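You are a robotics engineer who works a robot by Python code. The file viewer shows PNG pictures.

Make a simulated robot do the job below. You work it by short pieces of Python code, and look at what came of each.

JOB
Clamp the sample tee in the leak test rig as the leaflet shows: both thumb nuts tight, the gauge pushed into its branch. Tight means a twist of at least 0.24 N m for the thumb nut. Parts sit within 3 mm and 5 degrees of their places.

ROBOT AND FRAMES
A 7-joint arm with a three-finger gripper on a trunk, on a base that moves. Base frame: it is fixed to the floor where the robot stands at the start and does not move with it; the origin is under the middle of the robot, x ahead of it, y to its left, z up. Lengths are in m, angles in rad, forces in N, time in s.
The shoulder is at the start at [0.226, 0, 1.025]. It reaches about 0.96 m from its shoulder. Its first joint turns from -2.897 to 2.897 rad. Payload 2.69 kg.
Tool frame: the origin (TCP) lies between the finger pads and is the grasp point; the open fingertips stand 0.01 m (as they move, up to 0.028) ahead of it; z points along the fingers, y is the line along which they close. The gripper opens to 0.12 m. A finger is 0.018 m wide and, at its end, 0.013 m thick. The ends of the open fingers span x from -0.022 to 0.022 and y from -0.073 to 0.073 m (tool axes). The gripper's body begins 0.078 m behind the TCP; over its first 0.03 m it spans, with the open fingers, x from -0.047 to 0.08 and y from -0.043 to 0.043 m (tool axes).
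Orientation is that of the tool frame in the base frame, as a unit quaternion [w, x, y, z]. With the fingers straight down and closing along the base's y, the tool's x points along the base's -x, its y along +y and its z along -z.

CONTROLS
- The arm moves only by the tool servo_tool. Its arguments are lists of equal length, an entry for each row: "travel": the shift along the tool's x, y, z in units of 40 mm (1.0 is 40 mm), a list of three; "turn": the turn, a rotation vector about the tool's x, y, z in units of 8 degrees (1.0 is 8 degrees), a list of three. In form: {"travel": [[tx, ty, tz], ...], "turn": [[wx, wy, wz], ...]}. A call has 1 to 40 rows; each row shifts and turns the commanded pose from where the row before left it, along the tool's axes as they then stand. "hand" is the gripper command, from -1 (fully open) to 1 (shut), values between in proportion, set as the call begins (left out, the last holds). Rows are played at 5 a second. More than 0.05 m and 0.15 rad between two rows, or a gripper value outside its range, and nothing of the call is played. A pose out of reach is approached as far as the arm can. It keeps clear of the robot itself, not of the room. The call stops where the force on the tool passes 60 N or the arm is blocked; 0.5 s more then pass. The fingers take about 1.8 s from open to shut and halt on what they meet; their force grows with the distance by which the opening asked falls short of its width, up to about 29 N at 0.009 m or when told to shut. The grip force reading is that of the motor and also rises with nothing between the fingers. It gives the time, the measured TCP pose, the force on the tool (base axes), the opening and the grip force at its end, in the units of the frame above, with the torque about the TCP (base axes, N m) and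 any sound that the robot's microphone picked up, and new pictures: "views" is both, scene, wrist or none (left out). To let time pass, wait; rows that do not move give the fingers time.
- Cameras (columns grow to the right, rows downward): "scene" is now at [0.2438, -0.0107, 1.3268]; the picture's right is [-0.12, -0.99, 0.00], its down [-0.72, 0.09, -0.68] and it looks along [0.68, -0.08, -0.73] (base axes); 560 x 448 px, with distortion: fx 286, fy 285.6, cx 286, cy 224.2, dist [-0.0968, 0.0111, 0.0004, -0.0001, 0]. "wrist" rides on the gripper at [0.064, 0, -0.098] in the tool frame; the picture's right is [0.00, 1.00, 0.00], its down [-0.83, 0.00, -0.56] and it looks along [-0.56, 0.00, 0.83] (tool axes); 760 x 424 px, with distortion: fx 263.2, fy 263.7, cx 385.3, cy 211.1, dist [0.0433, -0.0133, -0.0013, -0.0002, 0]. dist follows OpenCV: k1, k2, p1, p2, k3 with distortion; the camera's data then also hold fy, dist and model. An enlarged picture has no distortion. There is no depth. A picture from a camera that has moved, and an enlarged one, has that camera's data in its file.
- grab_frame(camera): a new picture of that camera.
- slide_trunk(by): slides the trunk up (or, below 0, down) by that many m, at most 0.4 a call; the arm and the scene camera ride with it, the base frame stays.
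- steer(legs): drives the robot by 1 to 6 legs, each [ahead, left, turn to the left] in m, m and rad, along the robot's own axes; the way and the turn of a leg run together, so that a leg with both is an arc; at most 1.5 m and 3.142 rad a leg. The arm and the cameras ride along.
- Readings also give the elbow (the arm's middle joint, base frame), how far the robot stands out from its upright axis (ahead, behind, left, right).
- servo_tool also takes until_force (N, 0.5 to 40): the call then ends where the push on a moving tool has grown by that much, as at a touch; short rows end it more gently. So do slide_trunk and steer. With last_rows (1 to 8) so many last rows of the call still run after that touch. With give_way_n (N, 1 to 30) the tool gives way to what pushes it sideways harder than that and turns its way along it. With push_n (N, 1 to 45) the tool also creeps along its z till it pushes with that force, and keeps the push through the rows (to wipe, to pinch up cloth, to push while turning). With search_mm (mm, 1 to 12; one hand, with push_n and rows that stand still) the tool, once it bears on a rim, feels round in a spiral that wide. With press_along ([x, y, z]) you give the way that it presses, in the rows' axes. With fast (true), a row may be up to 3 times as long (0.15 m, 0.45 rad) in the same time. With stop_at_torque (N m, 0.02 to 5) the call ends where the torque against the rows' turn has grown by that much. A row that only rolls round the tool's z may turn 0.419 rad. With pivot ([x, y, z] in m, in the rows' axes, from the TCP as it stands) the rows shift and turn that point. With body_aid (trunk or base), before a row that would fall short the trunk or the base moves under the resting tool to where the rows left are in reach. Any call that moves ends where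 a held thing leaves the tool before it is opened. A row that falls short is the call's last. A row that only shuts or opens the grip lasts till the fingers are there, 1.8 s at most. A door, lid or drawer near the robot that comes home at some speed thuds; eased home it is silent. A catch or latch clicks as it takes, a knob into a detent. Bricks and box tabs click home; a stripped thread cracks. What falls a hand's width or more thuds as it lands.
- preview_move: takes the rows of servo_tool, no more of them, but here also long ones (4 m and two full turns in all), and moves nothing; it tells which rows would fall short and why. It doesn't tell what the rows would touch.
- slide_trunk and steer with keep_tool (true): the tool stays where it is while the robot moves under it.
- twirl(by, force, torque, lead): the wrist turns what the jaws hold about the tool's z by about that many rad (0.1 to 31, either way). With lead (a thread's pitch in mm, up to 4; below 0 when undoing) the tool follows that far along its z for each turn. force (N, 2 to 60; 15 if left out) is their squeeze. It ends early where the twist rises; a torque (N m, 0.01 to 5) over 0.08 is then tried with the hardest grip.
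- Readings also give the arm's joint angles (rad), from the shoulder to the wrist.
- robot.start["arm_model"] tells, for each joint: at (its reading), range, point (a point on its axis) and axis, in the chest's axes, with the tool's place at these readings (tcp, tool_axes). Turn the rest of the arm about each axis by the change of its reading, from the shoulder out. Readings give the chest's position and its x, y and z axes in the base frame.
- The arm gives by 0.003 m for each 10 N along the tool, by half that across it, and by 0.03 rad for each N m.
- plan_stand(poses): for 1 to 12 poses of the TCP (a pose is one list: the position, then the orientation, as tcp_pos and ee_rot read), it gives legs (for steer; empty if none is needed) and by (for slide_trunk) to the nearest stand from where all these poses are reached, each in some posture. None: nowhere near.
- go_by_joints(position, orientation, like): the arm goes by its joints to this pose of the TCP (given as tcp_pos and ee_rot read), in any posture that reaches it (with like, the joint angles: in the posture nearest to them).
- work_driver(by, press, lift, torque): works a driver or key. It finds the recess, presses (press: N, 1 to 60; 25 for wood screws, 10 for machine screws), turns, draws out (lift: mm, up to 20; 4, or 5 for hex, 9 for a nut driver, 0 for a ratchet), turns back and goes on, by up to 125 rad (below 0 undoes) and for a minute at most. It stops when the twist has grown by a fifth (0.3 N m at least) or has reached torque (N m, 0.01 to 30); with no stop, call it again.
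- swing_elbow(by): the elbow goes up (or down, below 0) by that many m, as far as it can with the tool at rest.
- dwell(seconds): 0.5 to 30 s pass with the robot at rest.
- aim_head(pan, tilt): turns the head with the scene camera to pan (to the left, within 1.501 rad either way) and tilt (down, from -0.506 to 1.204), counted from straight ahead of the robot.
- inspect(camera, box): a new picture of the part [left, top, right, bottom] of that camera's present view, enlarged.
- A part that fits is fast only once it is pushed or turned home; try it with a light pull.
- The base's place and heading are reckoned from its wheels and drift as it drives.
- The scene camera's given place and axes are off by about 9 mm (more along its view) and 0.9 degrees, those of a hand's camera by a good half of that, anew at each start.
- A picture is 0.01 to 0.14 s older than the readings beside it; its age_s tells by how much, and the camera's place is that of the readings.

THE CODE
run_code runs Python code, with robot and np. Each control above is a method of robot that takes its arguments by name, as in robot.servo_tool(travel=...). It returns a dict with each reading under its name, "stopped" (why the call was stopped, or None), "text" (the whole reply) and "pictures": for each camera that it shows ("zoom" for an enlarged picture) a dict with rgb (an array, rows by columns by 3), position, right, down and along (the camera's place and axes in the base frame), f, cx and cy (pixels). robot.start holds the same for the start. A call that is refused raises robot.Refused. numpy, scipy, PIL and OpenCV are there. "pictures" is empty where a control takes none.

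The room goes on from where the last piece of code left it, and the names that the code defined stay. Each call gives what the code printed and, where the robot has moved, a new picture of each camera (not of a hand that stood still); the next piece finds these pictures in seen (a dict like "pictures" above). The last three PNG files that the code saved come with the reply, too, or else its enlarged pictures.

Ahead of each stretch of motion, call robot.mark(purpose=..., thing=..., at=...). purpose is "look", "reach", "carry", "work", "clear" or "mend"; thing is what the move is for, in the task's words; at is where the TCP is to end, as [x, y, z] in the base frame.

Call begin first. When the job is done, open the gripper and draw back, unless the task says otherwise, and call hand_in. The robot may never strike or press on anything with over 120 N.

Request:
begin()

```text
The code runs in /workdir/runs/start0.
t: 0.0
tcp_pos: [0.4762, 0.1922, 1.0]
ee_rot: [0.001, 0.0, 1.0, 0.0]
ft_force: [0.2, 0.3, -0.3]
ft_torque: [-0.01, 0.01, 0.01]
finger_gap: 0.1199
gripper_force: 0.1
joint angles: [-1.717, 1.634, 0.942, 2.232, 1.101, 2.011, 2.499]
elbow: [0.2027, 0.3559, 1.0694]
trunk travel left (down, up): [-0.602, 0.011]
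robot x, y, heading: [-0.0023, 0.0006, -0.006]
stands out: [0.528, 0.306, 0.429, 0.306]
chest position: [0.1267, 0.0009, 1.0229]
chest axes: [[1.0, 0.0, 0.0], [0.0, 1.0, 0.0], [0.0, 0.0, 1.0]]
head pan, tilt: [-0.12, 0.819]
at 0 s; pictures: scene, wrist
```

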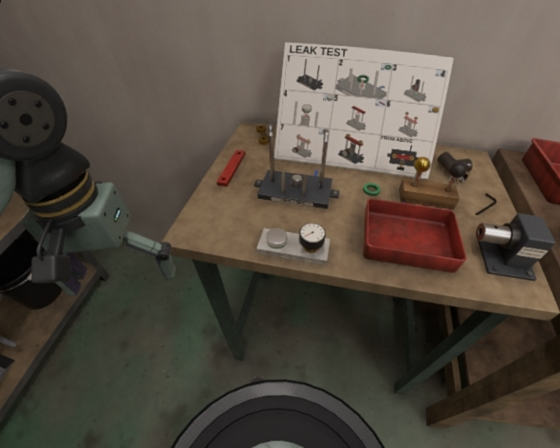

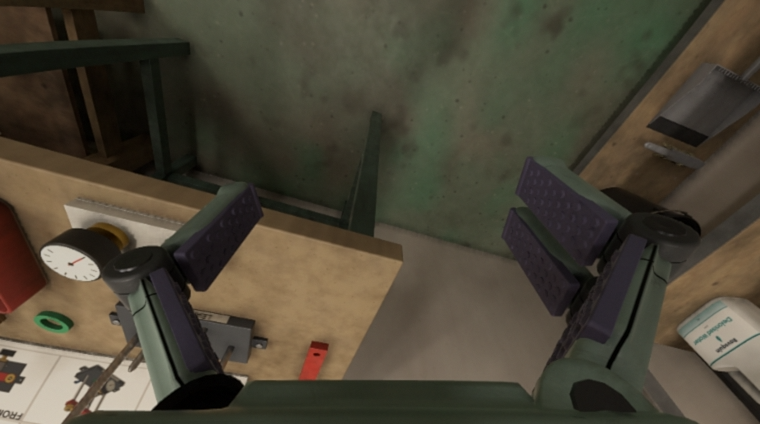

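```python
from PIL import Image
import os
def sv(p,name):
    Image.fromarray(p['rgb']).save(name)
r=robot.inspect(camera='scene',box=[270,35,460,185]); print(r['text']); z0=r['pictures']['zoom']; sv(z0,'z0.png'); print(z0['rgb'].shape)
print({k:v for k,v in z0.items() if k!='rgb'})
print({k:v for k,v in robot.start.items() if k not in('pictures','text')})
for c in robot.start['pictures']: print(c,{k:v for k,v in robot.start['pictures'][c].items() if k!='rgb'})
```

```text
2.66 times; it has an f, cx and cy of its own
(445, 560, 3)
{'position': array([ 0.2438, -0.0107,  1.3268]), 'right': array([-0.1206, -0.9927,  0.    ]), 'down': array([-0.725 ,  0.088 , -0.6831]), 'along': array([ 0.6781, -0.0823, -0.7303]), 'f': 760.6, 'cx': 49.5, 'cy': 550.0, 'age_s': 0.029}
{'stopped': None, 't': 0.0, 'tcp_pos': [0.4762, 0.1922, 1.0], 'ee_rot': [0.001, 0.0, 1.0, 0.0], 'ft_force': [0.2, 0.3, -0.3], 'ft_torque': [-0.01, 0.01, 0.01], 'finger_gap': 0.1199, 'gripper_force': 0.1, 'joint angles': [-1.717, 1.634, 0.942, 2.232, 1.101, 2.011, 2.499], 'elbow': [0.2027, 0.3559, 1.0694], 'trunk travel left (down, up)': [-0.602, 0.011], 'robot x, y, heading': [-0.0023, 0.0006, -0.006], 'stands out': [0.528, 0.306, 0.429, 0.306], 'chest position': [0.1267, 0.0009, 1.0229], 'chest axes': [[1.0, 0.0, 0.0], [0.0, 1.0, 0.0], [0.0, 0.0, 1.0]], 'head pan, tilt': [-0.12, 0.819], 'arm_model': {'at': [-1.71688, 1.63293, 0.94178, 2.23228, 1.10113, 2.00992, 2.49931], 'range': [[-2.86234, 2.86234], [-1.15192, 2.16421], [-2.56563, 2.56563], [0.03491, 2.56563], [-2.86234, 2.86234], [-2.00713, 2.00713], [-3.00197, 3.00197]], 'point': [[0.1, 0.0, 0.1], [0.1, 0.0, 0.0], [0.0843, 0.1066, 0.0067], [0.0761, 0.3584, 0.043], [0.173, 0.3252, 0.1065], [0.3504, 0.1924, 0.2106], [0.3504, 0.1924, 0.1406]], 'axis': [[0.0,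 0.0, -1.0], [0.9893, 0.1456, 0.0], [-0.1453, 0.9874, 0.062], [0.5747, 0.1353, -0.8071], [0.7247, -0.5422, 0.4252], [0.599, 0.8007, -0.0001], [0.0, -0.0001, -1.0]], 'slides': [False, False, False, False, False, False, False], 'tcp': [0.3504, 0.1924, -0.0248], 'tool_axes': [[-1.0, 0.0, 0.0], [0.0, 1.0, -0.0001], [0.0, -0.0001, -1.0]]}}
scene {'position': array([ 0.2438, -0.0107,  1.3268]), 'right': array([-0.1206, -0.9927,  0.    ]), 'down': array([-0.725 ,  0.088 , -0.6831]), 'along': array([ 0.6781, -0.0823, -0.7303]), 'f': 286.0, 'cx': 286.0, 'cy': 224.2, 'fy': 285.6, 'dist': array([-0.0968,  0.0111,  0.0004, -0.0001,  0.    ]), 'model': 'radial', 'age_s': 0.029}
wrist {'position': array([0.4115, 0.1924, 1.0984]), 'right': array([-5.8e-03,  1.0e+00,  6.0e-04]), 'down': array([0.8307, 0.0045, 0.5566]), 'along': array([ 0.5566,  0.0038, -0.8307]), 'f': 263.2, 'cx': 385.3, 'cy': 211.1, 'fy': 263.7, 'dist': array([ 0.0433, -0.0133, -0.0013, -0.0002,  0.    ]), 'model': 'radial', 'age_s': 0.029}
at 0 s; pictures: z0.png
```

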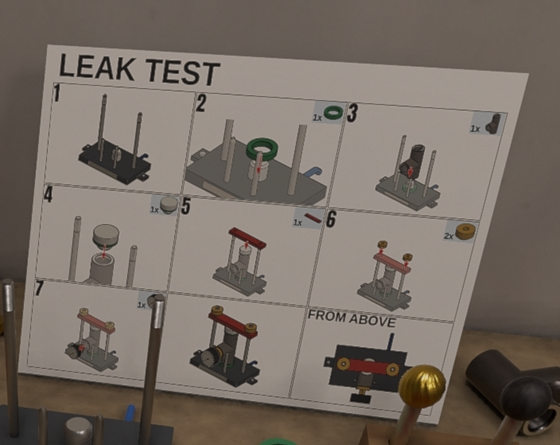

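```python
def zoom(cam,box,name=None):
    r=robot.inspect(camera=cam,box=list(box)); z=r['pictures']['zoom']
    if name: sv(z,name)
    return z
def mont(zs,name,cols=2,s=1):
    ims=[Image.fromarray(z['rgb'] if isinstance(z,dict) else z) for z in zs]
    ims=[i.resize((int(i.width*s),int(i.height*s)),Image.LANCZOS) for i in ims]
    w=max(i.width for i in ims);h=max(i.height for i in ims)
    M=Image.new('RGB',(w*cols,h*((len(ims)+cols-1)//cols)))
    for k,i in enumerate(ims): M.paste(i,((k%cols)*w,(k//cols)*h))
    M.save(name)
cs=[(311,73),(364,78),(418,85),(307,112),(357,116),(411,120),(303,143),(352,149),(402,155)]
zs=[zoom('scene',(x-32,y-25,x+32,y+25)) for x,y in cs]
mont(zs[:4],'a.png');mont(zs[4:8],'b.png');mont(zs[8:],'c.png',1)
```

```text
at 0 s; pictures: a.png, b.png, c.png
```

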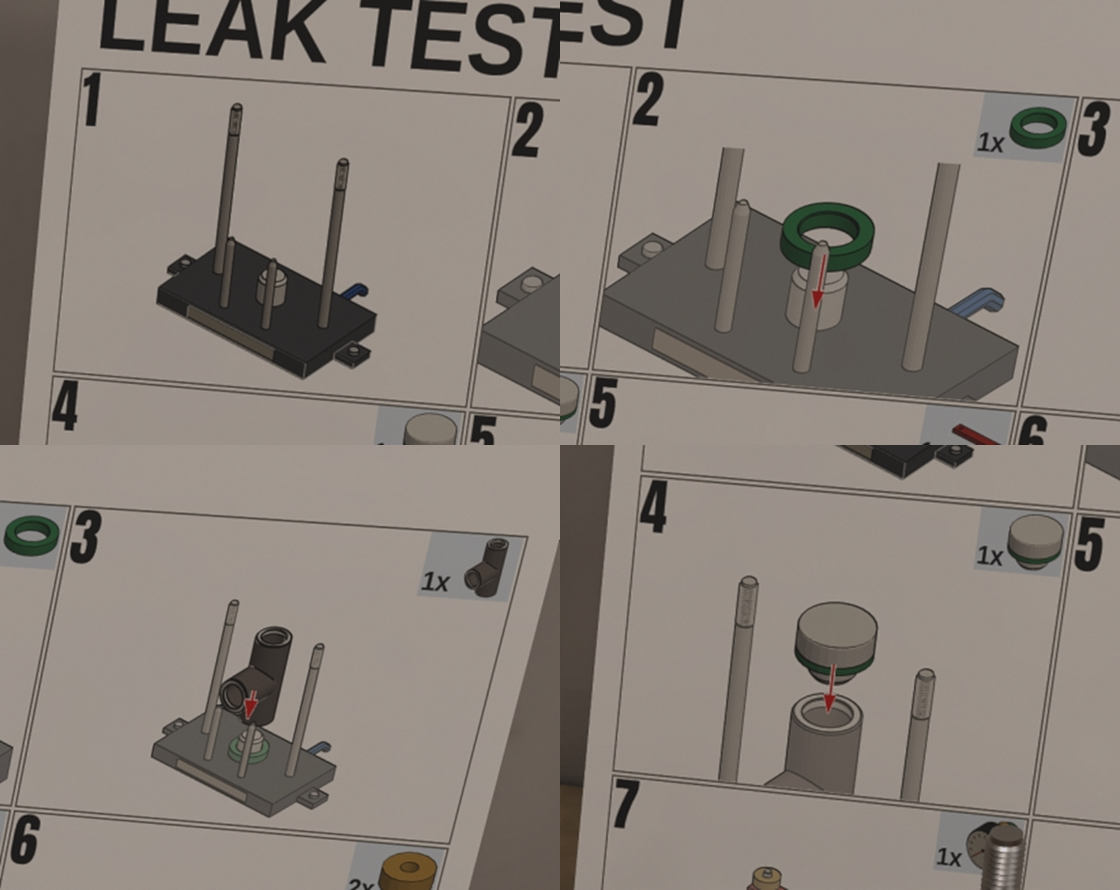

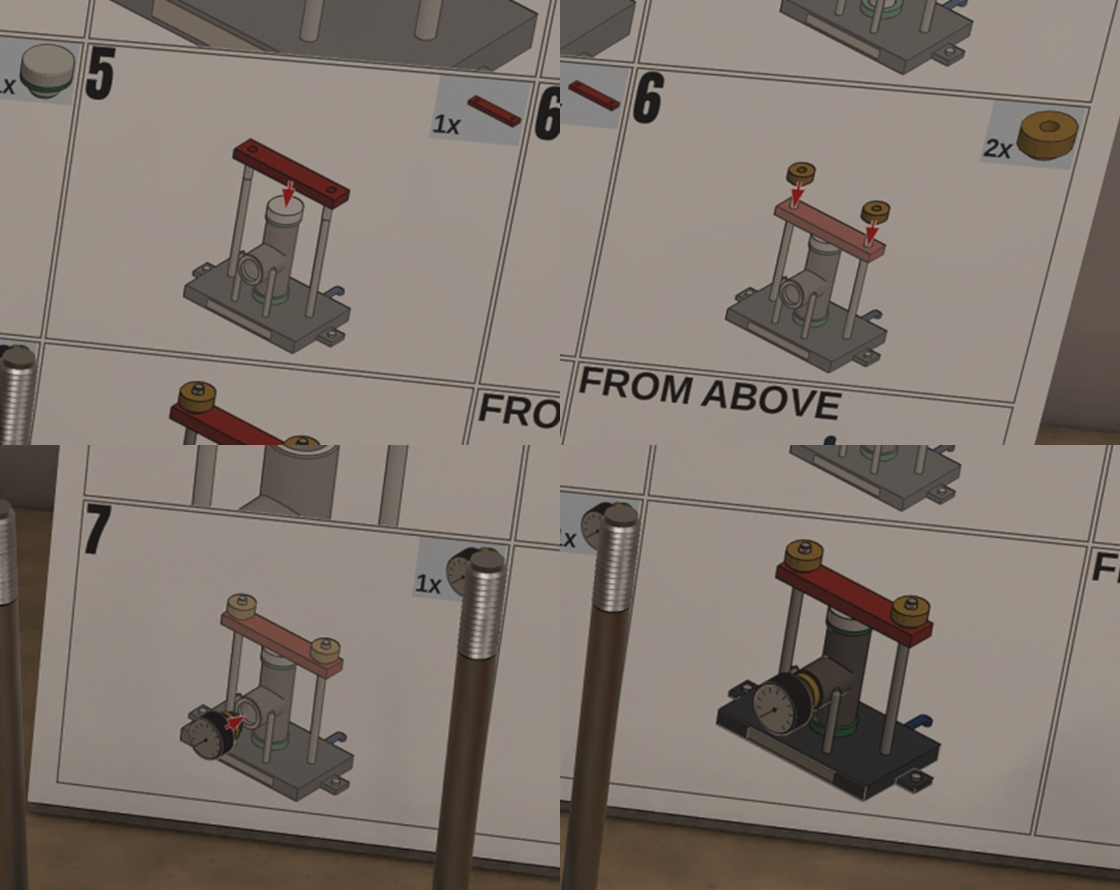

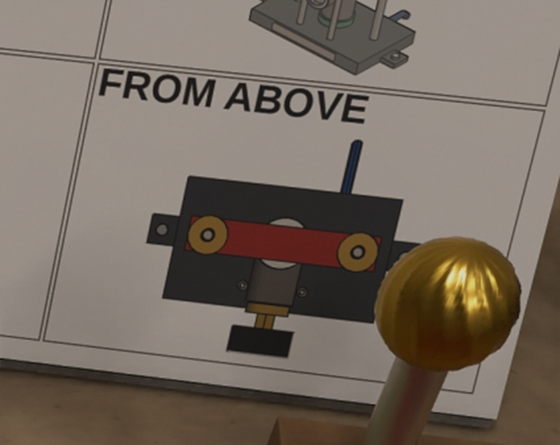

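```python
Z={}
Z['all']=zoom('scene',(205,110,385,275),'a.png')
Z['rig']=zoom('scene',(247,120,347,215))
Z['nuts']=zoom('scene',(238,113,288,153))
Z['bar']=zoom('scene',(205,145,260,190))
Z['hold']=zoom('scene',(252,210,335,270))
Z['ring']=zoom('scene',(347,170,397,210))
Z['tee']=zoom('scene',(425,143,485,193))
Z['right']=zoom('scene',(385,135,505,225))
Z['base']=zoom('scene',(268,160,326,208))
mont([Z[k] for k in('rig','nuts','bar','hold')],'b.png');mont([Z[k] for k in('ring','tee','right','base')],'c.png')
```

```text
at 0 s; pictures: a.png, b.png, c.png
```

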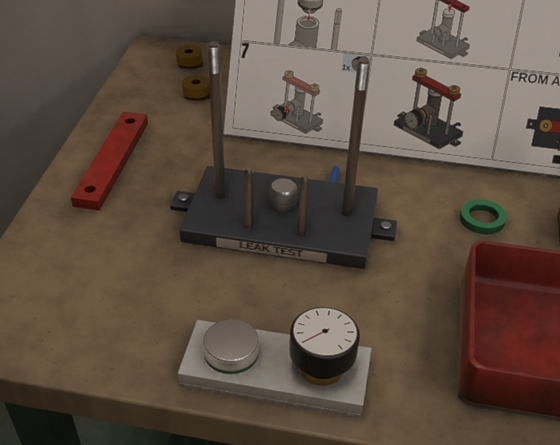

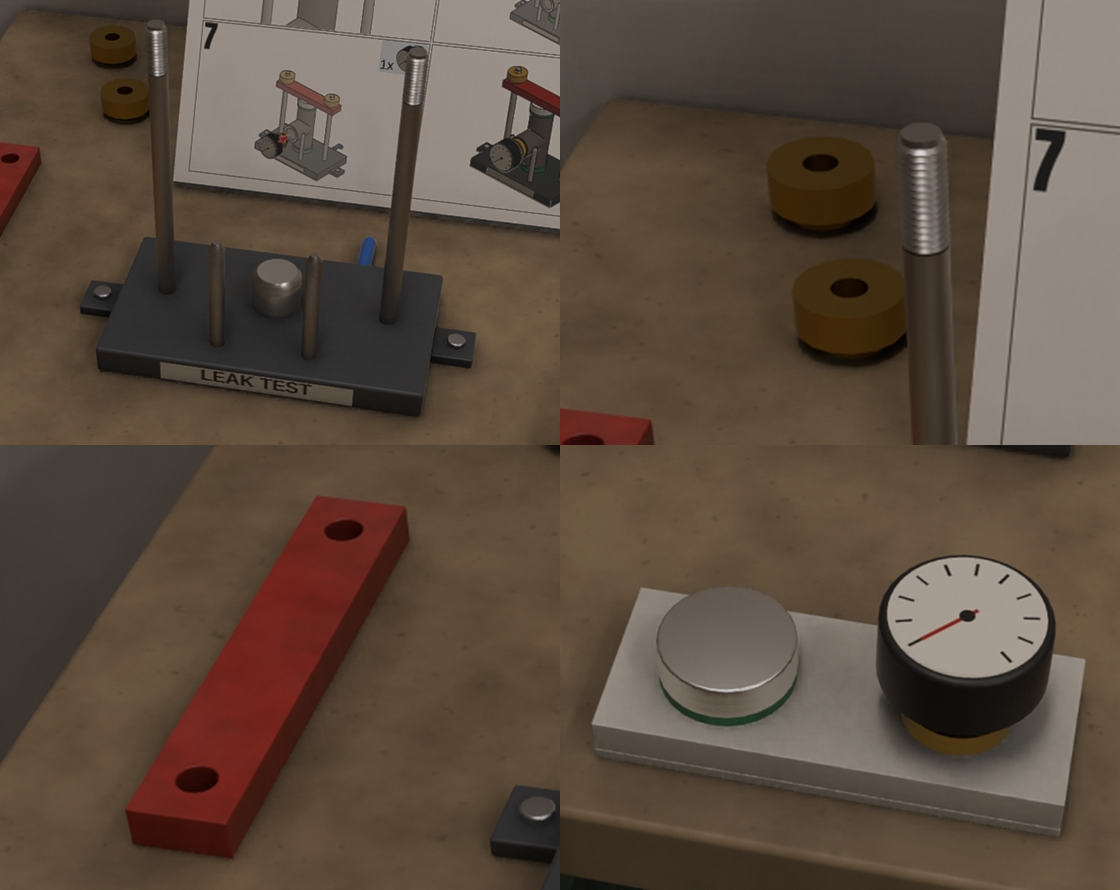

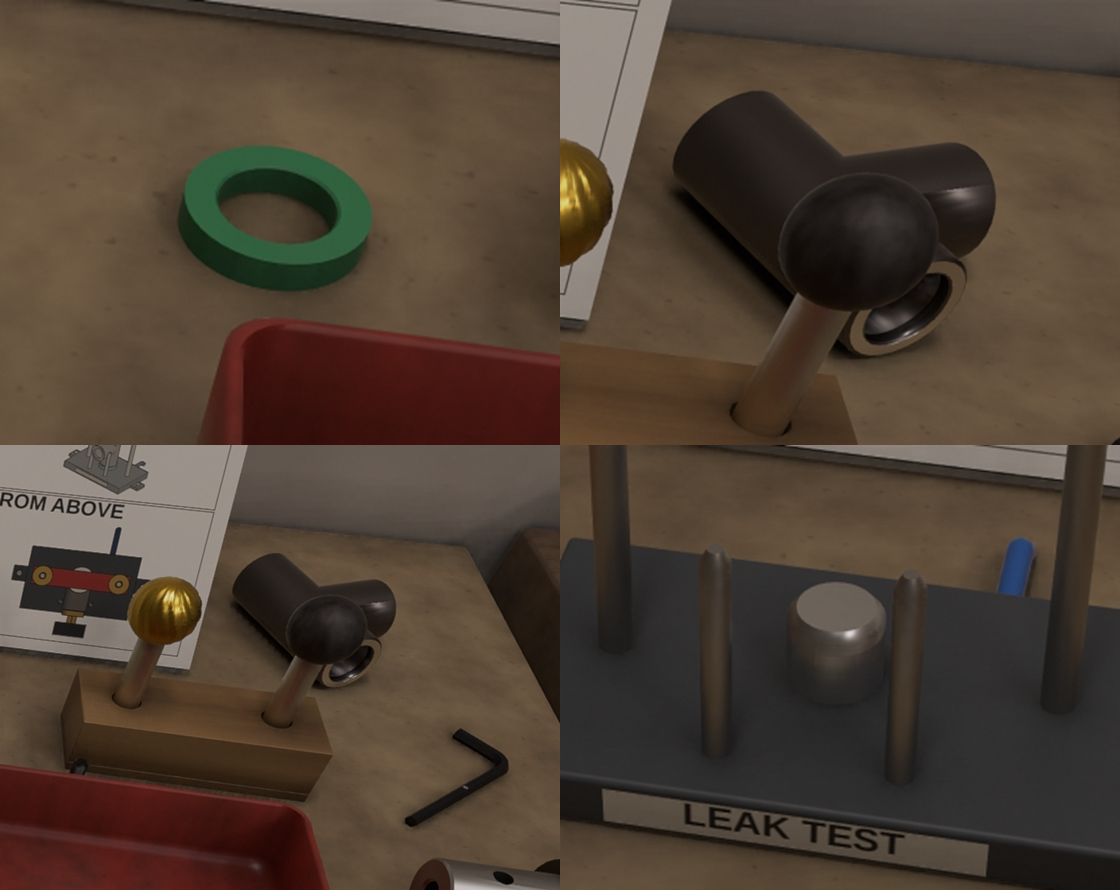

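```python
W={}
W['g']=zoom('wrist',(20,185,200,300)); W['ring']=zoom('wrist',(10,290,130,360)); W['rig']=zoom('wrist',(170,290,350,390)); W['cor']=zoom('wrist',(340,220,460,290))
print(W['g']['rgb'].shape)
mont([W[k] for k in W],'a.png')
Z['cor']=zoom('scene',(145,215,205,265)); Z['red']=zoom('scene',(355,150,555,310))
mont([Z['cor'],Z['red']],'b.png')
```

```text
(422, 760, 3)
at 0 s; pictures: a.png, b.png
```

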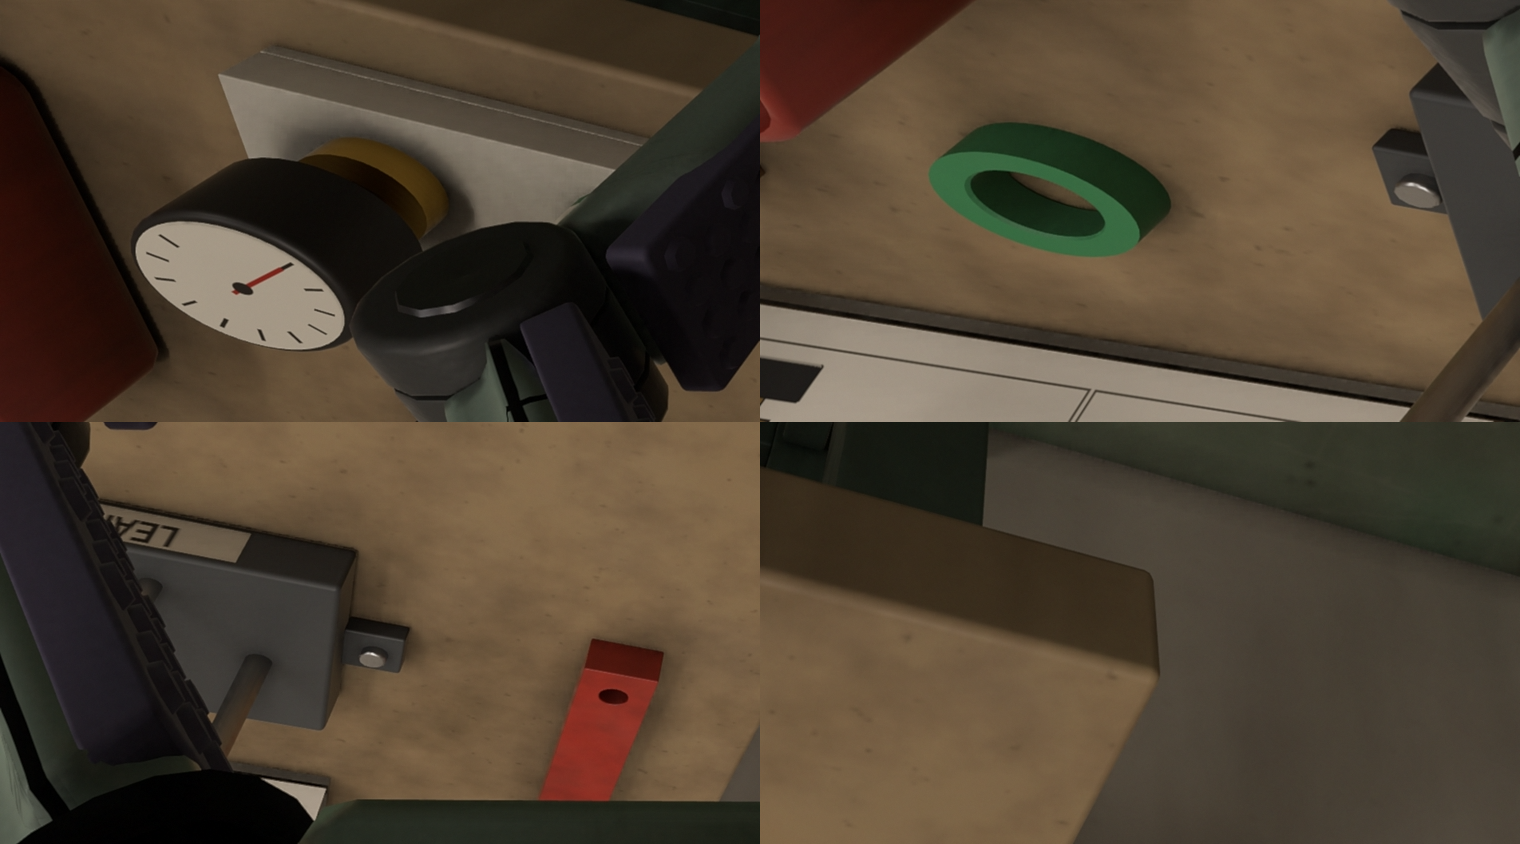

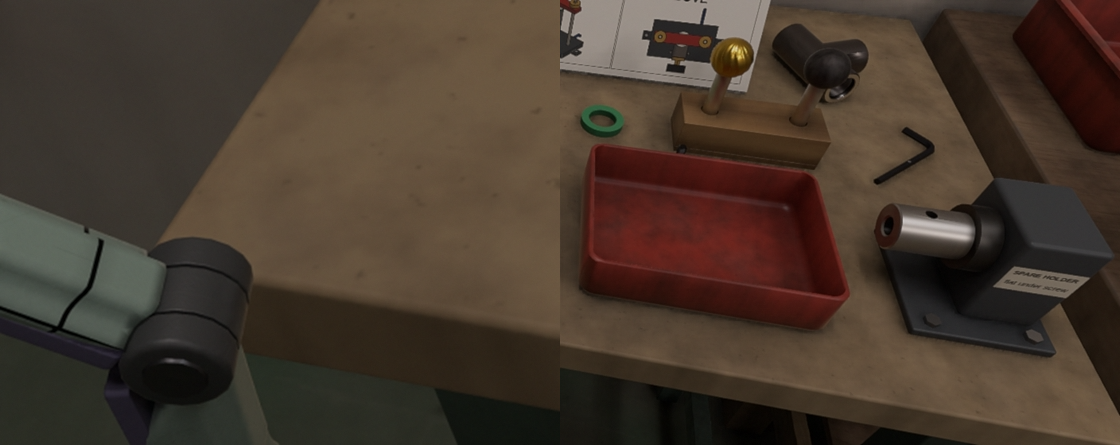

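```python
import cv2
from scipy.spatial.transform import Rotation as Rot, Slerp
from scipy.optimize import least_squares
np.set_printoptions(precision=4,suppress=True,linewidth=150)
A=np.array
def camR(c): return np.stack([c['right'],c['down'],c['along']],1)
def ray(c,u,v):
    if 'dist' in c:
        K=A([[c['f'],0,c['cx']],[0,c['fy'],c['cy']],[0,0,1.]])
        x,y=cv2.undistortPointsIter(A([[[u,v]]],float),K,A(c['dist']),None,None,(3,50,1e-9))[0,0]
    else: x,y=(u-c['cx'])/c['f'],(v-c['cy'])/c['f']
    d=camR(c)@A([x,y,1.]); return A(c['position']),d/np.linalg.norm(d)
def proj(c,P):
    P=np.atleast_2d(P); q=(P-c['position'])@camR(c)
    if 'dist' in c:
        K=A([[c['f'],0,c['cx']],[0,c['fy'],c['cy']],[0,0,1.]])
        return cv2.projectPoints(q,np.zeros(3),np.zeros(3),K,A(c['dist']))[0][:,0]
    return q[:,:2]/q[:,2:]*c['f']+[c['cx'],c['cy']]
def onz(c,u,v,z):
    o,d=ray(c,u,v); return o+d*(z-o[2])/d[2]
def tri(obs):
    M=np.zeros((3,3));b=np.zeros(3);rs=[ray(*o) for o in obs]
    for o,d in rs:
        Q=np.eye(3)-np.outer(d,d);M+=Q;b+=Q@o
    P=np.linalg.solve(M,b)
    return P,[round(1000*np.linalg.norm(np.cross(P-o,d)),1) for o,d in rs]
OB={'gauge':[(Z['hold'],967-560,615-445),(W['g'],242,288)],
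'holdFR':[(Z['hold'],1065-560,805-445),(W['g'],219,74)],
'ring':[(Z['ring'],278,204),(W['ring'],1035-760,204)],
'scrR':[(Z['rig'],457,340),(W['ring'],1416-760,193)],
'scrL':[(Z['rig'],102,291),(W['rig'],372,659-422)],
'barN':[(Z['bar'],197,779-445),(W['rig'],613,696-422)],
'rigFL':[(Z['rig'],97,346),(W['rig'],340,587-422)],
'barNRb':[(Z['bar'],233,857-445),(W['rig'],592,639-422)],
'barNRt':[(Z['bar'],230,824-445),(W['rig'],584,669-422)],
}
for k in OB: print(k,*tri(OB[k]))
```

```text
gauge [ 0.6003 -0.1058  0.9119] [np.float64(1.0), np.float64(1.0)]
holdFR [ 0.5623 -0.1308  0.8672] [np.float64(1.0), np.float64(1.0)]
ring [ 0.7783 -0.2991  0.8576] [np.float64(0.7), np.float64(0.7)]
scrR [ 0.7721 -0.2008  0.8584] [np.float64(0.7), np.float64(0.7)]
scrL [ 0.8386 -0.0109  0.8585] [np.float64(0.3), np.float64(0.3)]
barN [0.8593 0.0803 0.8613] [np.float64(0.0), np.float64(0.0)]
rigFL [ 0.7836 -0.0059  0.8641] [np.float64(1.2), np.float64(1.2)]
barNRb [0.8399 0.0721 0.8491] [np.float64(0.0), np.float64(0.0)]
barNRt [0.8403 0.0714 0.8605] [np.float64(0.4), np.float64(0.4)]
at 0 s; pictures: none, as the robot has not moved
```

```python
zt=0.849
def vert(c,u,v,xy):
    o,d=ray(c,u,v); t=np.dot(A(xy)[:2]-o[:2],d[:2])/np.dot(d[:2],d[:2]); return o+t*d
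def wid(c,px,P): return px/c['f']*np.dot(P-c['position'],c['along'])
zp=0.865
c=Z['rig']
sL=onz(c,167,289,zp); sR=onz(c,389,319,zp); print('studs',sL,sR,np.linalg.norm(sL-sR),(sL+sR)/2)
print('tops',vert(c,156,24,sL),vert(c,418,51,sR),wid(c,17,sL))
for n,p in dict(FL=(97,346),FR=(421,388),BL=(143,238),BR=(443,276)).items(): print(n,onz(c,*p,zp))
c=Z['base']
sp=onz(c,837-560,672-445,zp);print('spig',sp,vert(c,839-560,608-445,sp),wid(c,97,sp))
pL=onz(c,717-560,748-445,zp);pR=onz(c,900-560,775-445,zp);print('pins',pL,pR,np.linalg.norm(pL-pR),vert(c,716-560,550-445,pL),wid(c,31,pL))
c=Z['ring']; print('ring',[onz(c,*p,0.857) for p in[(184,198),(372,212),(217,200),(341,210),(278,146),(278,263)]])
c=Z['nuts']; 
for p in [(820-560,162),(849-560,287)]:
    P=onz(c,*p,zt+.016);print('nut',P,wid(c,110,P))
c=Z['bar']; print('bar',[onz(c,p[0],p[1]-445,.861) for p in[(197,779),(343,530),(126,809),(230,824),(406,507),(317,496)]])
c=Z['hold']; P=onz(c,727-560,640-445,.885);print('plug',P,wid(c,142,P)); P=onz(c,967-560,615-445,.912);print('g',P,wid(c,177,P))
print([onz(c,p[0]-560,p[1]-445,.867) for p in[(592,724),(641,588),(1085,659),(1065,805)]])
c=Z['tee']; print('tee',[onz(c,p[0]-560,p[1],zt+.02) for p in[(905,305),(728,140),(965,195)]])
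c=Z['right']; print('blk',[onz(c,p[0],p[1]-445,zt) for p in[(308,800),(66,765)]]); 
b=onz(c,308,800-445,zt);t=vert(c,332,756-445,b);print(t)
print([onz(c,p[0],p[1]-445,t[2]) for p in[(332,756),(315,697),(79,670),(81,723)]])
for p,q in [((128,700),(165,610)),((279,719),(326,629))]:
    b=onz(c,p[0],p[1]-445,t[2]);P=vert(c,q[0],q[1]-445,b);print('knob',b,P,wid(c,70,P))
c=z0
for p in[(19,374),(437,424)]: print('leaf',onz(c,*p,zt))
c=robot.start['pictures']['scene']
print('bench',[onz(c,*p,zt) for p in[(165,241),(243,122),(485,149),(548,308)]])
# leaflet top: fit a tilted rectangle
BL=onz(z0,19,374,zt+.002);BR=onz(z0,437,424,zt+.002);e=(BR-BL)/np.linalg.norm(BR-BL);n=A([-e[1],e[0],0])
f=lambda x:np.r_[proj(z0,BL+n*x[0]+[0,0,x[1]])[0]-[47,45],proj(z0,BR+n*x[0]+[0,0,x[1]])[0]-[528,73]]
s=least_squares(f,[.05,.25]);print(s.x,s.fun,n)
```

```text
studs [ 0.8282 -0.0471  0.865 ] [ 0.7875 -0.1654  0.865 ] 0.12511647268663836 [ 0.8079 -0.1063  0.865 ]
tops [ 0.8282 -0.0473  1.023 ] [ 0.7877 -0.1646  1.0233] 0.009535769817380682
FL [ 0.7842 -0.0056  0.865 ]
FR [ 0.7308 -0.1705  0.865 ]
BL [ 0.8774 -0.0374  0.865 ]
BR [ 0.8211 -0.2035  0.865 ]
spig [ 0.8076 -0.1067  0.865 ] [ 0.8076 -0.1066  0.8871] 0.026869182334608676
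pins [ 0.7797 -0.07    0.865 ] [ 0.7629 -0.117   0.865 ] 0.04992259308318107 [ 0.7797 -0.0701  0.9299] 0.008327740833033902
ring [array([ 0.7849, -0.2782,  0.857 ]), array([ 0.7746, -0.3206,  0.857 ]), array([ 0.7832, -0.2857,  0.857 ]), array([ 0.7761, -0.3136,  0.857 ]), array([ 0.8011, -0.3067,  0.857 ]), array([ 0.7595, -0.2926,  0.857 ])]
nut [ 1.1178 -0.0338  0.865 ] 0.033552938410285546
nut [ 1.0439 -0.0377  0.865 ] 0.03176146144190896
bar [array([0.8598, 0.0804, 0.861 ]), array([0.9772, 0.04  , 0.861 ]), array([0.849, 0.099, 0.861]), array([0.8391, 0.0711, 0.861 ]), array([0.9876, 0.0208, 0.861 ]), array([0.997 , 0.0478, 0.861 ])]
plug [ 0.6237 -0.0379  0.885 ] 0.043076429879843586
g [ 0.6016 -0.1058  0.912 ] 0.051010113726584164
[array([0.6106, 0.0051, 0.867 ]), array([ 0.6646, -0.0135,  0.867 ]), array([ 0.6178, -0.1494,  0.867 ]), array([ 0.5637, -0.131 ,  0.867 ])]
tee [array([ 0.785 , -0.5625,  0.869 ]), array([ 0.8803, -0.5537,  0.869 ]), array([ 0.8395, -0.6165,  0.869 ])]
blk [array([ 0.6881, -0.4889,  0.849 ]), array([ 0.7342, -0.361 ,  0.849 ])]
[ 0.6891 -0.488   0.8824]
[array([ 0.6891, -0.488 ,  0.8824]), array([ 0.7396, -0.5068,  0.8824]), array([ 0.7813, -0.3783,  0.8824]), array([ 0.7336, -0.3594,  0.8824])]
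knob [ 0.7503 -0.3955  0.8824] [ 0.7507 -0.395   0.9455] 0.038670449950251956
knob [ 0.7231 -0.4751  0.8824] [ 0.724  -0.4742  0.945 ] 0.03800502356320151
leaf [ 0.9541 -0.0632  0.849 ]
leaf [ 0.8142 -0.4773  0.849 ]
bench [array([0.6693, 0.2065, 0.849 ]), array([1.1952, 0.0262, 0.849 ]), array([ 0.9449, -0.7536,  0.849 ]), array([ 0.4051, -0.5425,  0.849 ])]
[0.1519 0.2725] [-0.1058  0.139  -0.0478 -0.1495] [ 0.9474 -0.3201  0.    ]
at 0 s; pictures: none, as the robot has not moved
```

```python
Z['hand']=zoom('scene',(0,150,190,310))
Z['ticon']=zoom('scene',(420,58,460,90)); Z['t3']=zoom('scene',(396,70,436,102)); Z['t8']=zoom('scene',(332,132,372,164))
def br(z,g=0.6): return (255*(z['rgb']/255.)**g).astype(np.uint8)
mont([br(Z['hand'])],'a.png',1,2); mont([br(Z[k]) for k in('ticon','t3','t8','tee')],'b.png',2,1.4)
AM=robot.start['arm_model']
def fk(q,allp=False):
    R=np.eye(3);t=np.zeros(3);pts=[]
    for i in range(7):
        p=A(AM['point'][i]);a=A(AM['axis'][i]);a=a/np.linalg.norm(a)
        pts.append(R@p+t)
        Ri=Rot.from_rotvec(a*(q[i]-AM['at'][i])).as_matrix()
        t=t+R@(p-Ri@p);R=R@Ri
    P=R@A(AM['tcp'])+t;Rt=R@A(AM['tool_axes']).T
    return (P,Rt,A(pts)) if allp else (P,Rt)
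print(fk(np.zeros(7),True))
```

```text
(array([ 0.0999,  0.0001, -0.9555]), array([[-1.    , -0.0001, -0.    ],
       [-0.0001,  1.    , -0.    ],
       [ 0.    , -0.    , -1.    ]]), array([[ 0.1   ,  0.    ,  0.1   ],
       [ 0.1   ,  0.    ,  0.    ],
       [ 0.1   ,  0.    , -0.108 ],
       [ 0.1352, -0.    , -0.36  ],
       [ 0.0999,  0.    , -0.4753],
       [ 0.0999,  0.0001, -0.7201],
       [ 0.0999,  0.0001, -0.7901]]))
at 0 s; pictures: a.png, b.png
```

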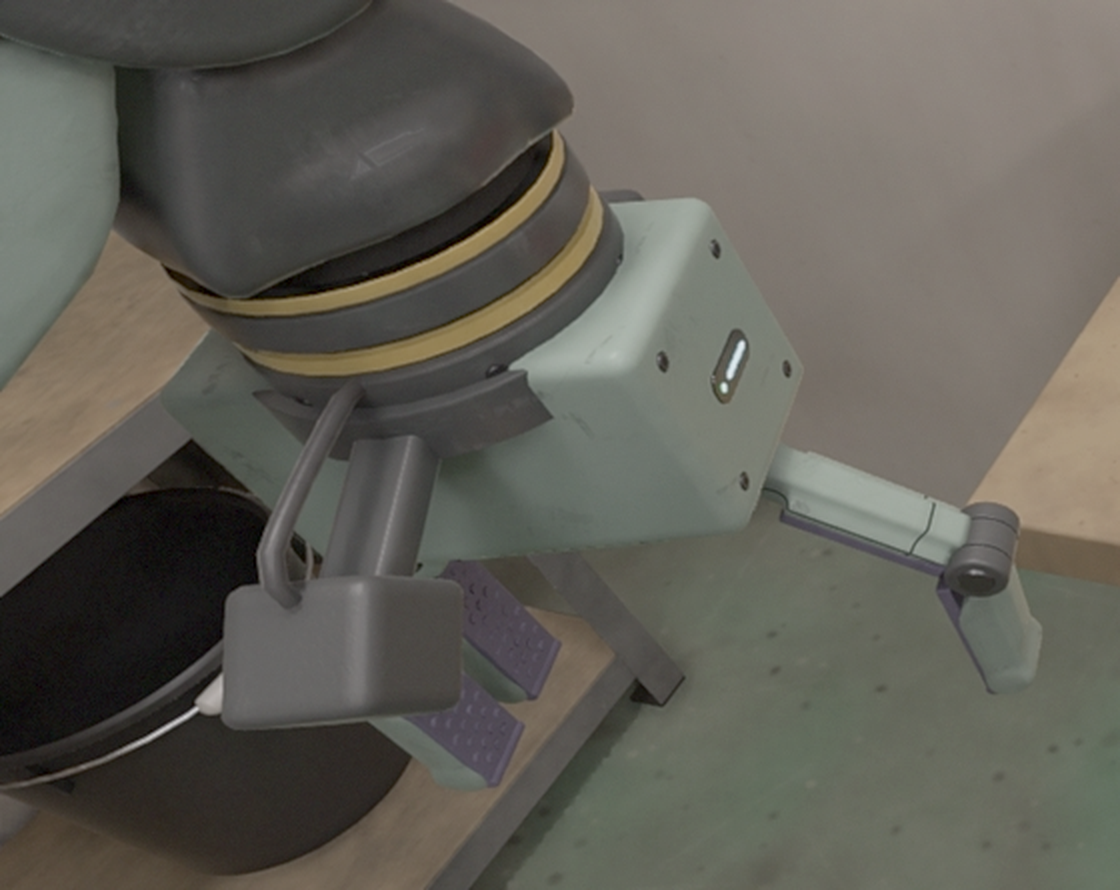

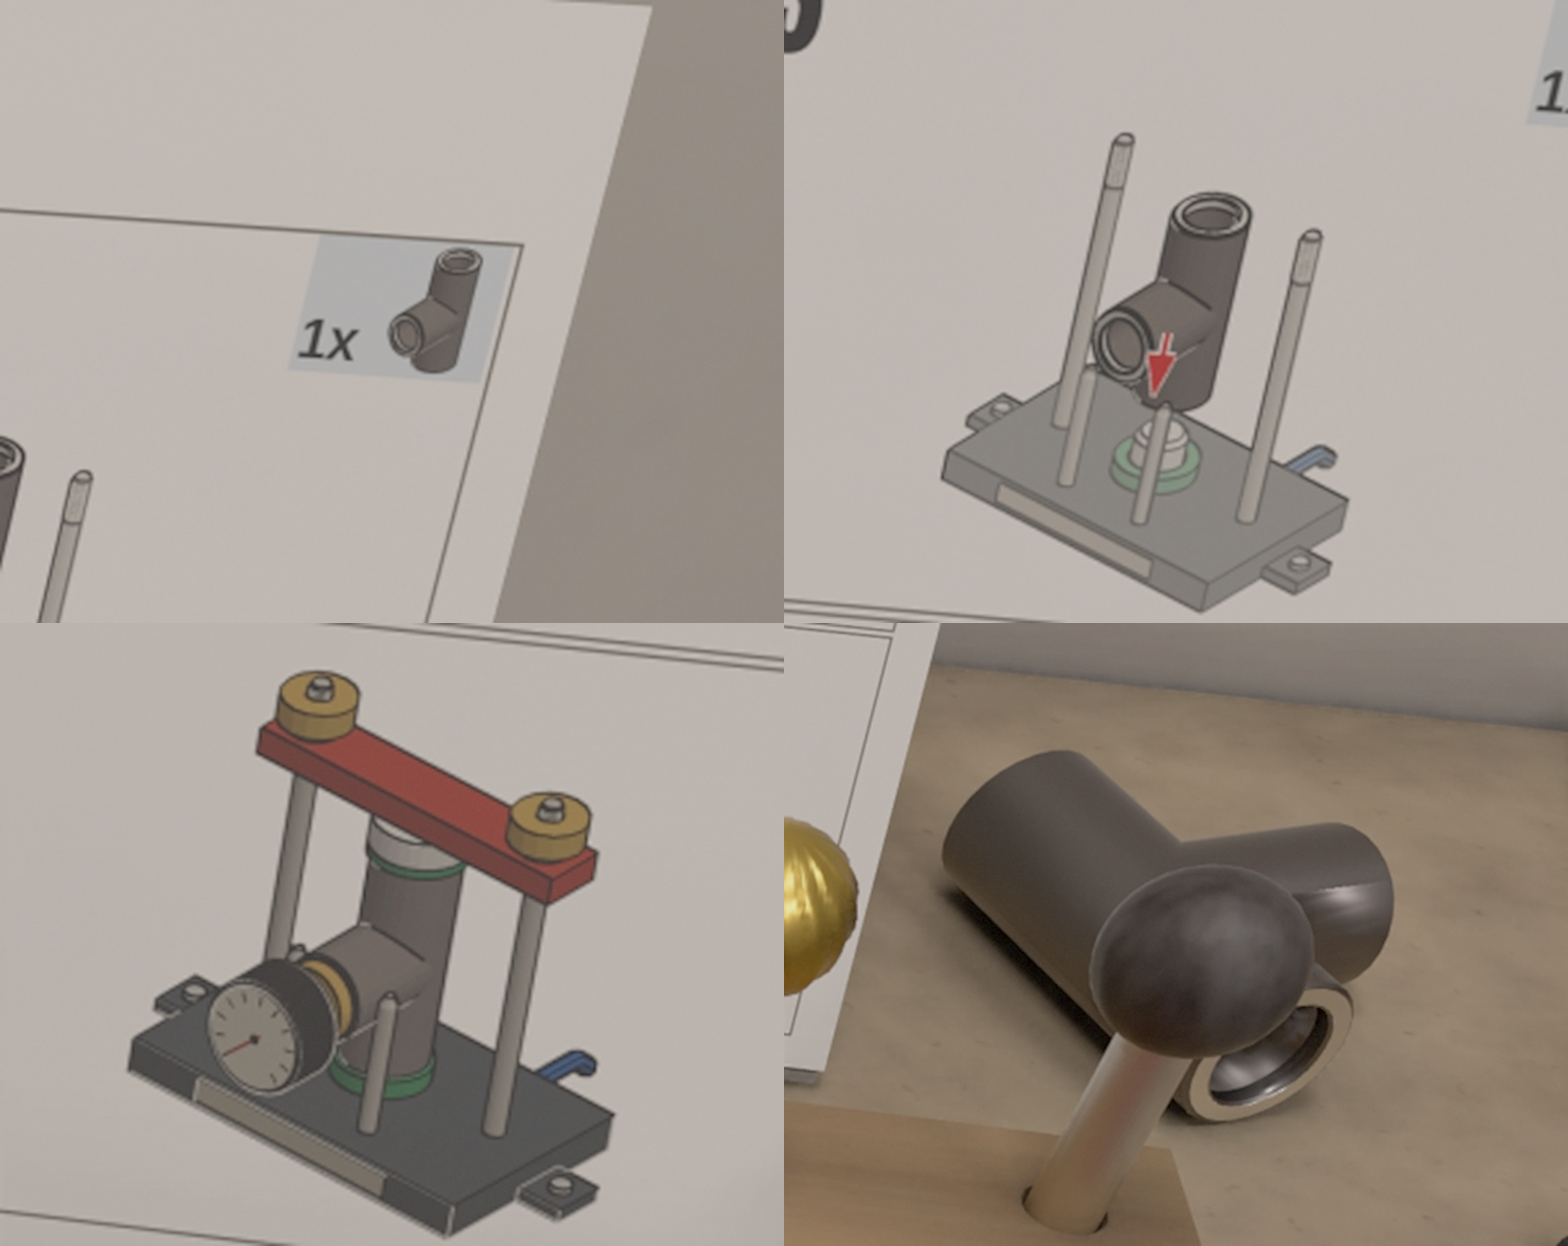

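```python
def circ(C,ax,r,n=90):
    ax=A(ax,float)/np.linalg.norm(ax);u=np.cross(ax,[0,0,1.]) if abs(ax[2])<.9 else np.cross(ax,[1.,0,0]);u/=np.linalg.norm(u);v=np.cross(ax,u)
    a=np.linspace(0,2*np.pi,n,endpoint=False);return A(C)+r*(np.outer(np.cos(a),u)+np.outer(np.sin(a),v))
def polyd(poly,pts):
    from scipy.spatial import ConvexHull
    h=ConvexHull(poly);return (A(pts,float)@h.equations[:,:2].T+h.equations[:,2]).max(1)
def cyl(C0,C1,r): return np.r_[circ(C0,A(C1)-C0,r),circ(C1,A(C1)-C0,r)]
c=Z['tee'];T=lambda L:(A(L,float)-[784,623])/1.4
mainp=T([(1062,750),(1010,767),(960,812),(943,856),(1000,925),(1080,1008),(1120,787),(1165,830)])
endp=T([(1352,1010),(1335,1062),(1280,1105),(1215,1121),(1184,1092),(1320,987)])
brp=T([(1220,838),(1300,828),(1345,825),(1380,855),(1392,905),(1380,952),(1350,978)])
def f(x):
    C=A([x[0],x[1],zt+x[3]]);a=A([np.cos(x[2]),np.sin(x[2]),0]);b=A([a[1],-a[0],0])
    return np.r_[polyd(proj(c,cyl(C-a*x[4],C+a*x[5],x[3])),mainp),polyd(proj(c,circ(C-a*x[4],a,x[3])),endp),polyd(proj(c,cyl(C,C+b*x[6],x[3])),brp)]
s=least_squares(f,[.83,-.558,.1,.02,.045,.05,.055],x_scale=[.01,.01,.1,.01,.01,.01,.01]);print(s.x,s.fun)
O=A([.8076,-.1066,0]);th=np.radians(-18.9);N=A([np.cos(th),np.sin(th),0]);L=A([-N[1],N[0],0]);UP=A([0,0,1.])
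def rw(n,l,z): return O+N*n+L*l+UP*z
def wr(P): P=A(P)-O;return A([P@N,P@L,P@UP]).T
def RT(z,x):
    z=A(z,float)/np.linalg.norm(z);x=A(x,float)-z*(z@x);x/=np.linalg.norm(x);return np.stack([x,np.cross(z,x),z],1)
def quat(R): q=Rot.from_matrix(R).as_quat();return [q[3],q[0],q[1],q[2]]
def qR(q): return Rot.from_quat([q[1],q[2],q[3],q[0]]).as_matrix()
RG=A(AM['range'])
def ik(P,R,chest,hd,q0,wm=0.0):
    Rb=Rot.from_euler('z',hd).as_matrix();Pl=Rb.T@(P-chest);Rl=Rb.T@R;q0=np.clip(q0,RG[:,0]+1e-3,RG[:,1]-1e-3)
    def f(q):
        p,r=fk(q);return np.r_[(p-Pl)*10,Rot.from_matrix(r@Rl.T).as_rotvec()*2,(q-q0)*.01,wm*np.maximum(0,.3-np.minimum(q-RG[:,0],RG[:,1]-q))]
    s=least_squares(f,q0,bounds=(RG[:,0],RG[:,1]),max_nfev=60);q=s.x
    return q,np.linalg.norm(s.fun[:6])/10,chest+Rb@fk(q,True)[2][3]
R0=RT(-UP,-N)
poses={'ring':(rw(.036,-.192,.872),R0),'spig':(rw(0,0,.89),R0),'teeFar':(A([.865,-.555,.876]),RT(-UP,[1,.1,0])),'plL':(rw(0,.007,.955),RT(-L,UP)),
'teeNear':(A([.79,-.562,.876]),RT([.866,.087,-.5],UP)),'plR':(rw(0,0,.97),RT(-.866*UP+.5*L,-L)),'plug':(rw(-.196,.005,.895),R0),'bar':(rw(.051,.194,.877),R0),'barP':(rw(0,0,1.03),RT(-UP,-L)),'barP2':(rw(0,0,1.03),RT(-UP,L))}
q0=A(AM['at'])
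for S in[(-.45,-.17),(-.42,-.2)]:
    ch=rw(S[0]-.1,S[1],1.025);print(S)
    for k,(P,R) in poses.items():
        q,e,el=ik(P,R,ch,th,q0,.05);print(k,q.round(2),round(e,4),wr(el).round(2))
```

```text
[ 0.8336 -0.5584  0.0769  0.0193  0.0502  0.0477  0.051 ] [ 0.7423 -0.2093 -0.4763  0.2568  0.3591  1.8239  0.9086 -0.0838 -1.0203  1.6191  0.0957 -2.239  -0.2883 -0.2663 -0.5272 -0.5095  0.5184 -0.3466
 -0.1315  0.8811 -1.2465]
(-0.45, -0.17)
ring [-0.87  1.63  1.4   1.84  1.47  1.71  2.17] 0.0 [-0.19  0.08  1.05]
spig [-1.29  1.67  1.39  1.84  1.43  1.72  2.57] 0.0 [-0.32  0.16  1.07]
teeFar [-0.2   2.16  2.57  1.28  2.86 -0.78  2.79] 0.1396 [-0.14 -0.13  1.2 ]
plL [-1.38  1.24  1.32  1.31  0.37  1.71  1.43] 0.0 [-0.35  0.16  0.92]
teeNear [0.22 2.16 2.57 1.99 2.39 1.41 3.  ] 0.1417 [-0.15 -0.26  1.2 ]
plR [-1.14  2.01  1.48  1.9   1.51  1.87  0.85] 0.0 [-0.28  0.11  1.18]
plug [-1.81  1.65  1.25  2.4   1.28  1.72  2.51] 0.0 [-0.5   0.19  1.07]
bar [-1.28  1.65  1.44  1.34  1.57  1.7   3.  ] 0.0206 [-0.32  0.16  1.06]
barP [-1.27  1.95  1.28  1.66  1.15  1.8   1.08] 0.0 [-0.32  0.14  1.17]
barP2 [-1.16  1.69  1.02  2.06  1.39  2.01  3.  ] 0.189 [-0.28  0.14  1.09]
(-0.42, -0.2)
ring [-0.99  1.63  1.39  1.95  1.45  1.71  2.17] 0.0 [-0.19  0.08  1.05]
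spig [-1.4   1.67  1.38  1.9   1.42  1.72  2.62] 0.0 [-0.33  0.15  1.07]
teeFar [-0.24  2.16  2.57  1.3   2.86 -0.86  2.81] 0.1386 [-0.11 -0.14  1.2 ]
plL [-1.46  1.31  1.42  1.31  0.27  1.75  1.5 ] 0.0 [-0.35  0.14  0.94]
teeNear [0.22 2.16 2.57 2.07 2.33 1.53 3.  ] 0.1328 [-0.12 -0.29  1.2 ]
plR [-1.27  2.    1.44  1.98  1.52  1.86  0.88] 0.0 [-0.29  0.1   1.18]
plug [-1.95  1.65  1.24  2.42  1.27  1.73  2.64] 0.0 [-0.52  0.14  1.06]
bar [-1.38  1.65  1.45  1.4   1.57  1.68  3.  ] 0.029 [-0.32  0.14  1.06]
barP [-1.39  1.95  1.26  1.72  1.14  1.8   1.13] 0.0 [-0.33  0.12  1.17]
barP2 [-1.25  1.7   1.01  2.12  1.36  2.01  3.  ] 0.1962 [-0.28  0.13  1.09]
at 0 s; pictures: none, as the robot has not moved
```

```python
import pickle
S0=robot.start['pictures']['scene'];W0=robot.start['pictures']['wrist']
W['fL']=zoom('wrist',(100,170,320,300));W['fR']=zoom('wrist',(420,145,730,325))
robot.mark(purpose='look',thing='floor beside the bench',at=robot.start['tcp_pos'])
r=robot.aim_head(pan=-0.9,tilt=1.0);print(r['text'])
mont([br(W['fL']),br(W['fR'])],'a.png',1,2)
```

```text
t: 1.5
tcp_pos: [0.4762, 0.1922, 1.0]
ee_rot: [0.001, 0.0, 1.0, 0.0]
ft_force: [0.2, 1.1, -0.1]
ft_torque: [0.01, -0.04, 0.0]
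finger_gap: 0.1199
gripper_force: 0.0
joint angles: [-1.717, 1.634, 0.942, 2.232, 1.101, 2.011, 2.499]
elbow: [0.2027, 0.3559, 1.0694]
trunk travel left (down, up): [-0.602, 0.011]
robot x, y, heading: [-0.0023, 0.0006, -0.006]
stands out: [0.528, 0.306, 0.429, 0.306]
chest position: [0.1267, 0.0009, 1.0229]
chest axes: [[1.0, 0.0, 0.0], [0.0, 1.0, 0.0], [0.0, 0.0, 1.0]]
head pan, tilt: [-0.901, 1.0]
at 2 s; pictures: scene, wrist, a.png
```

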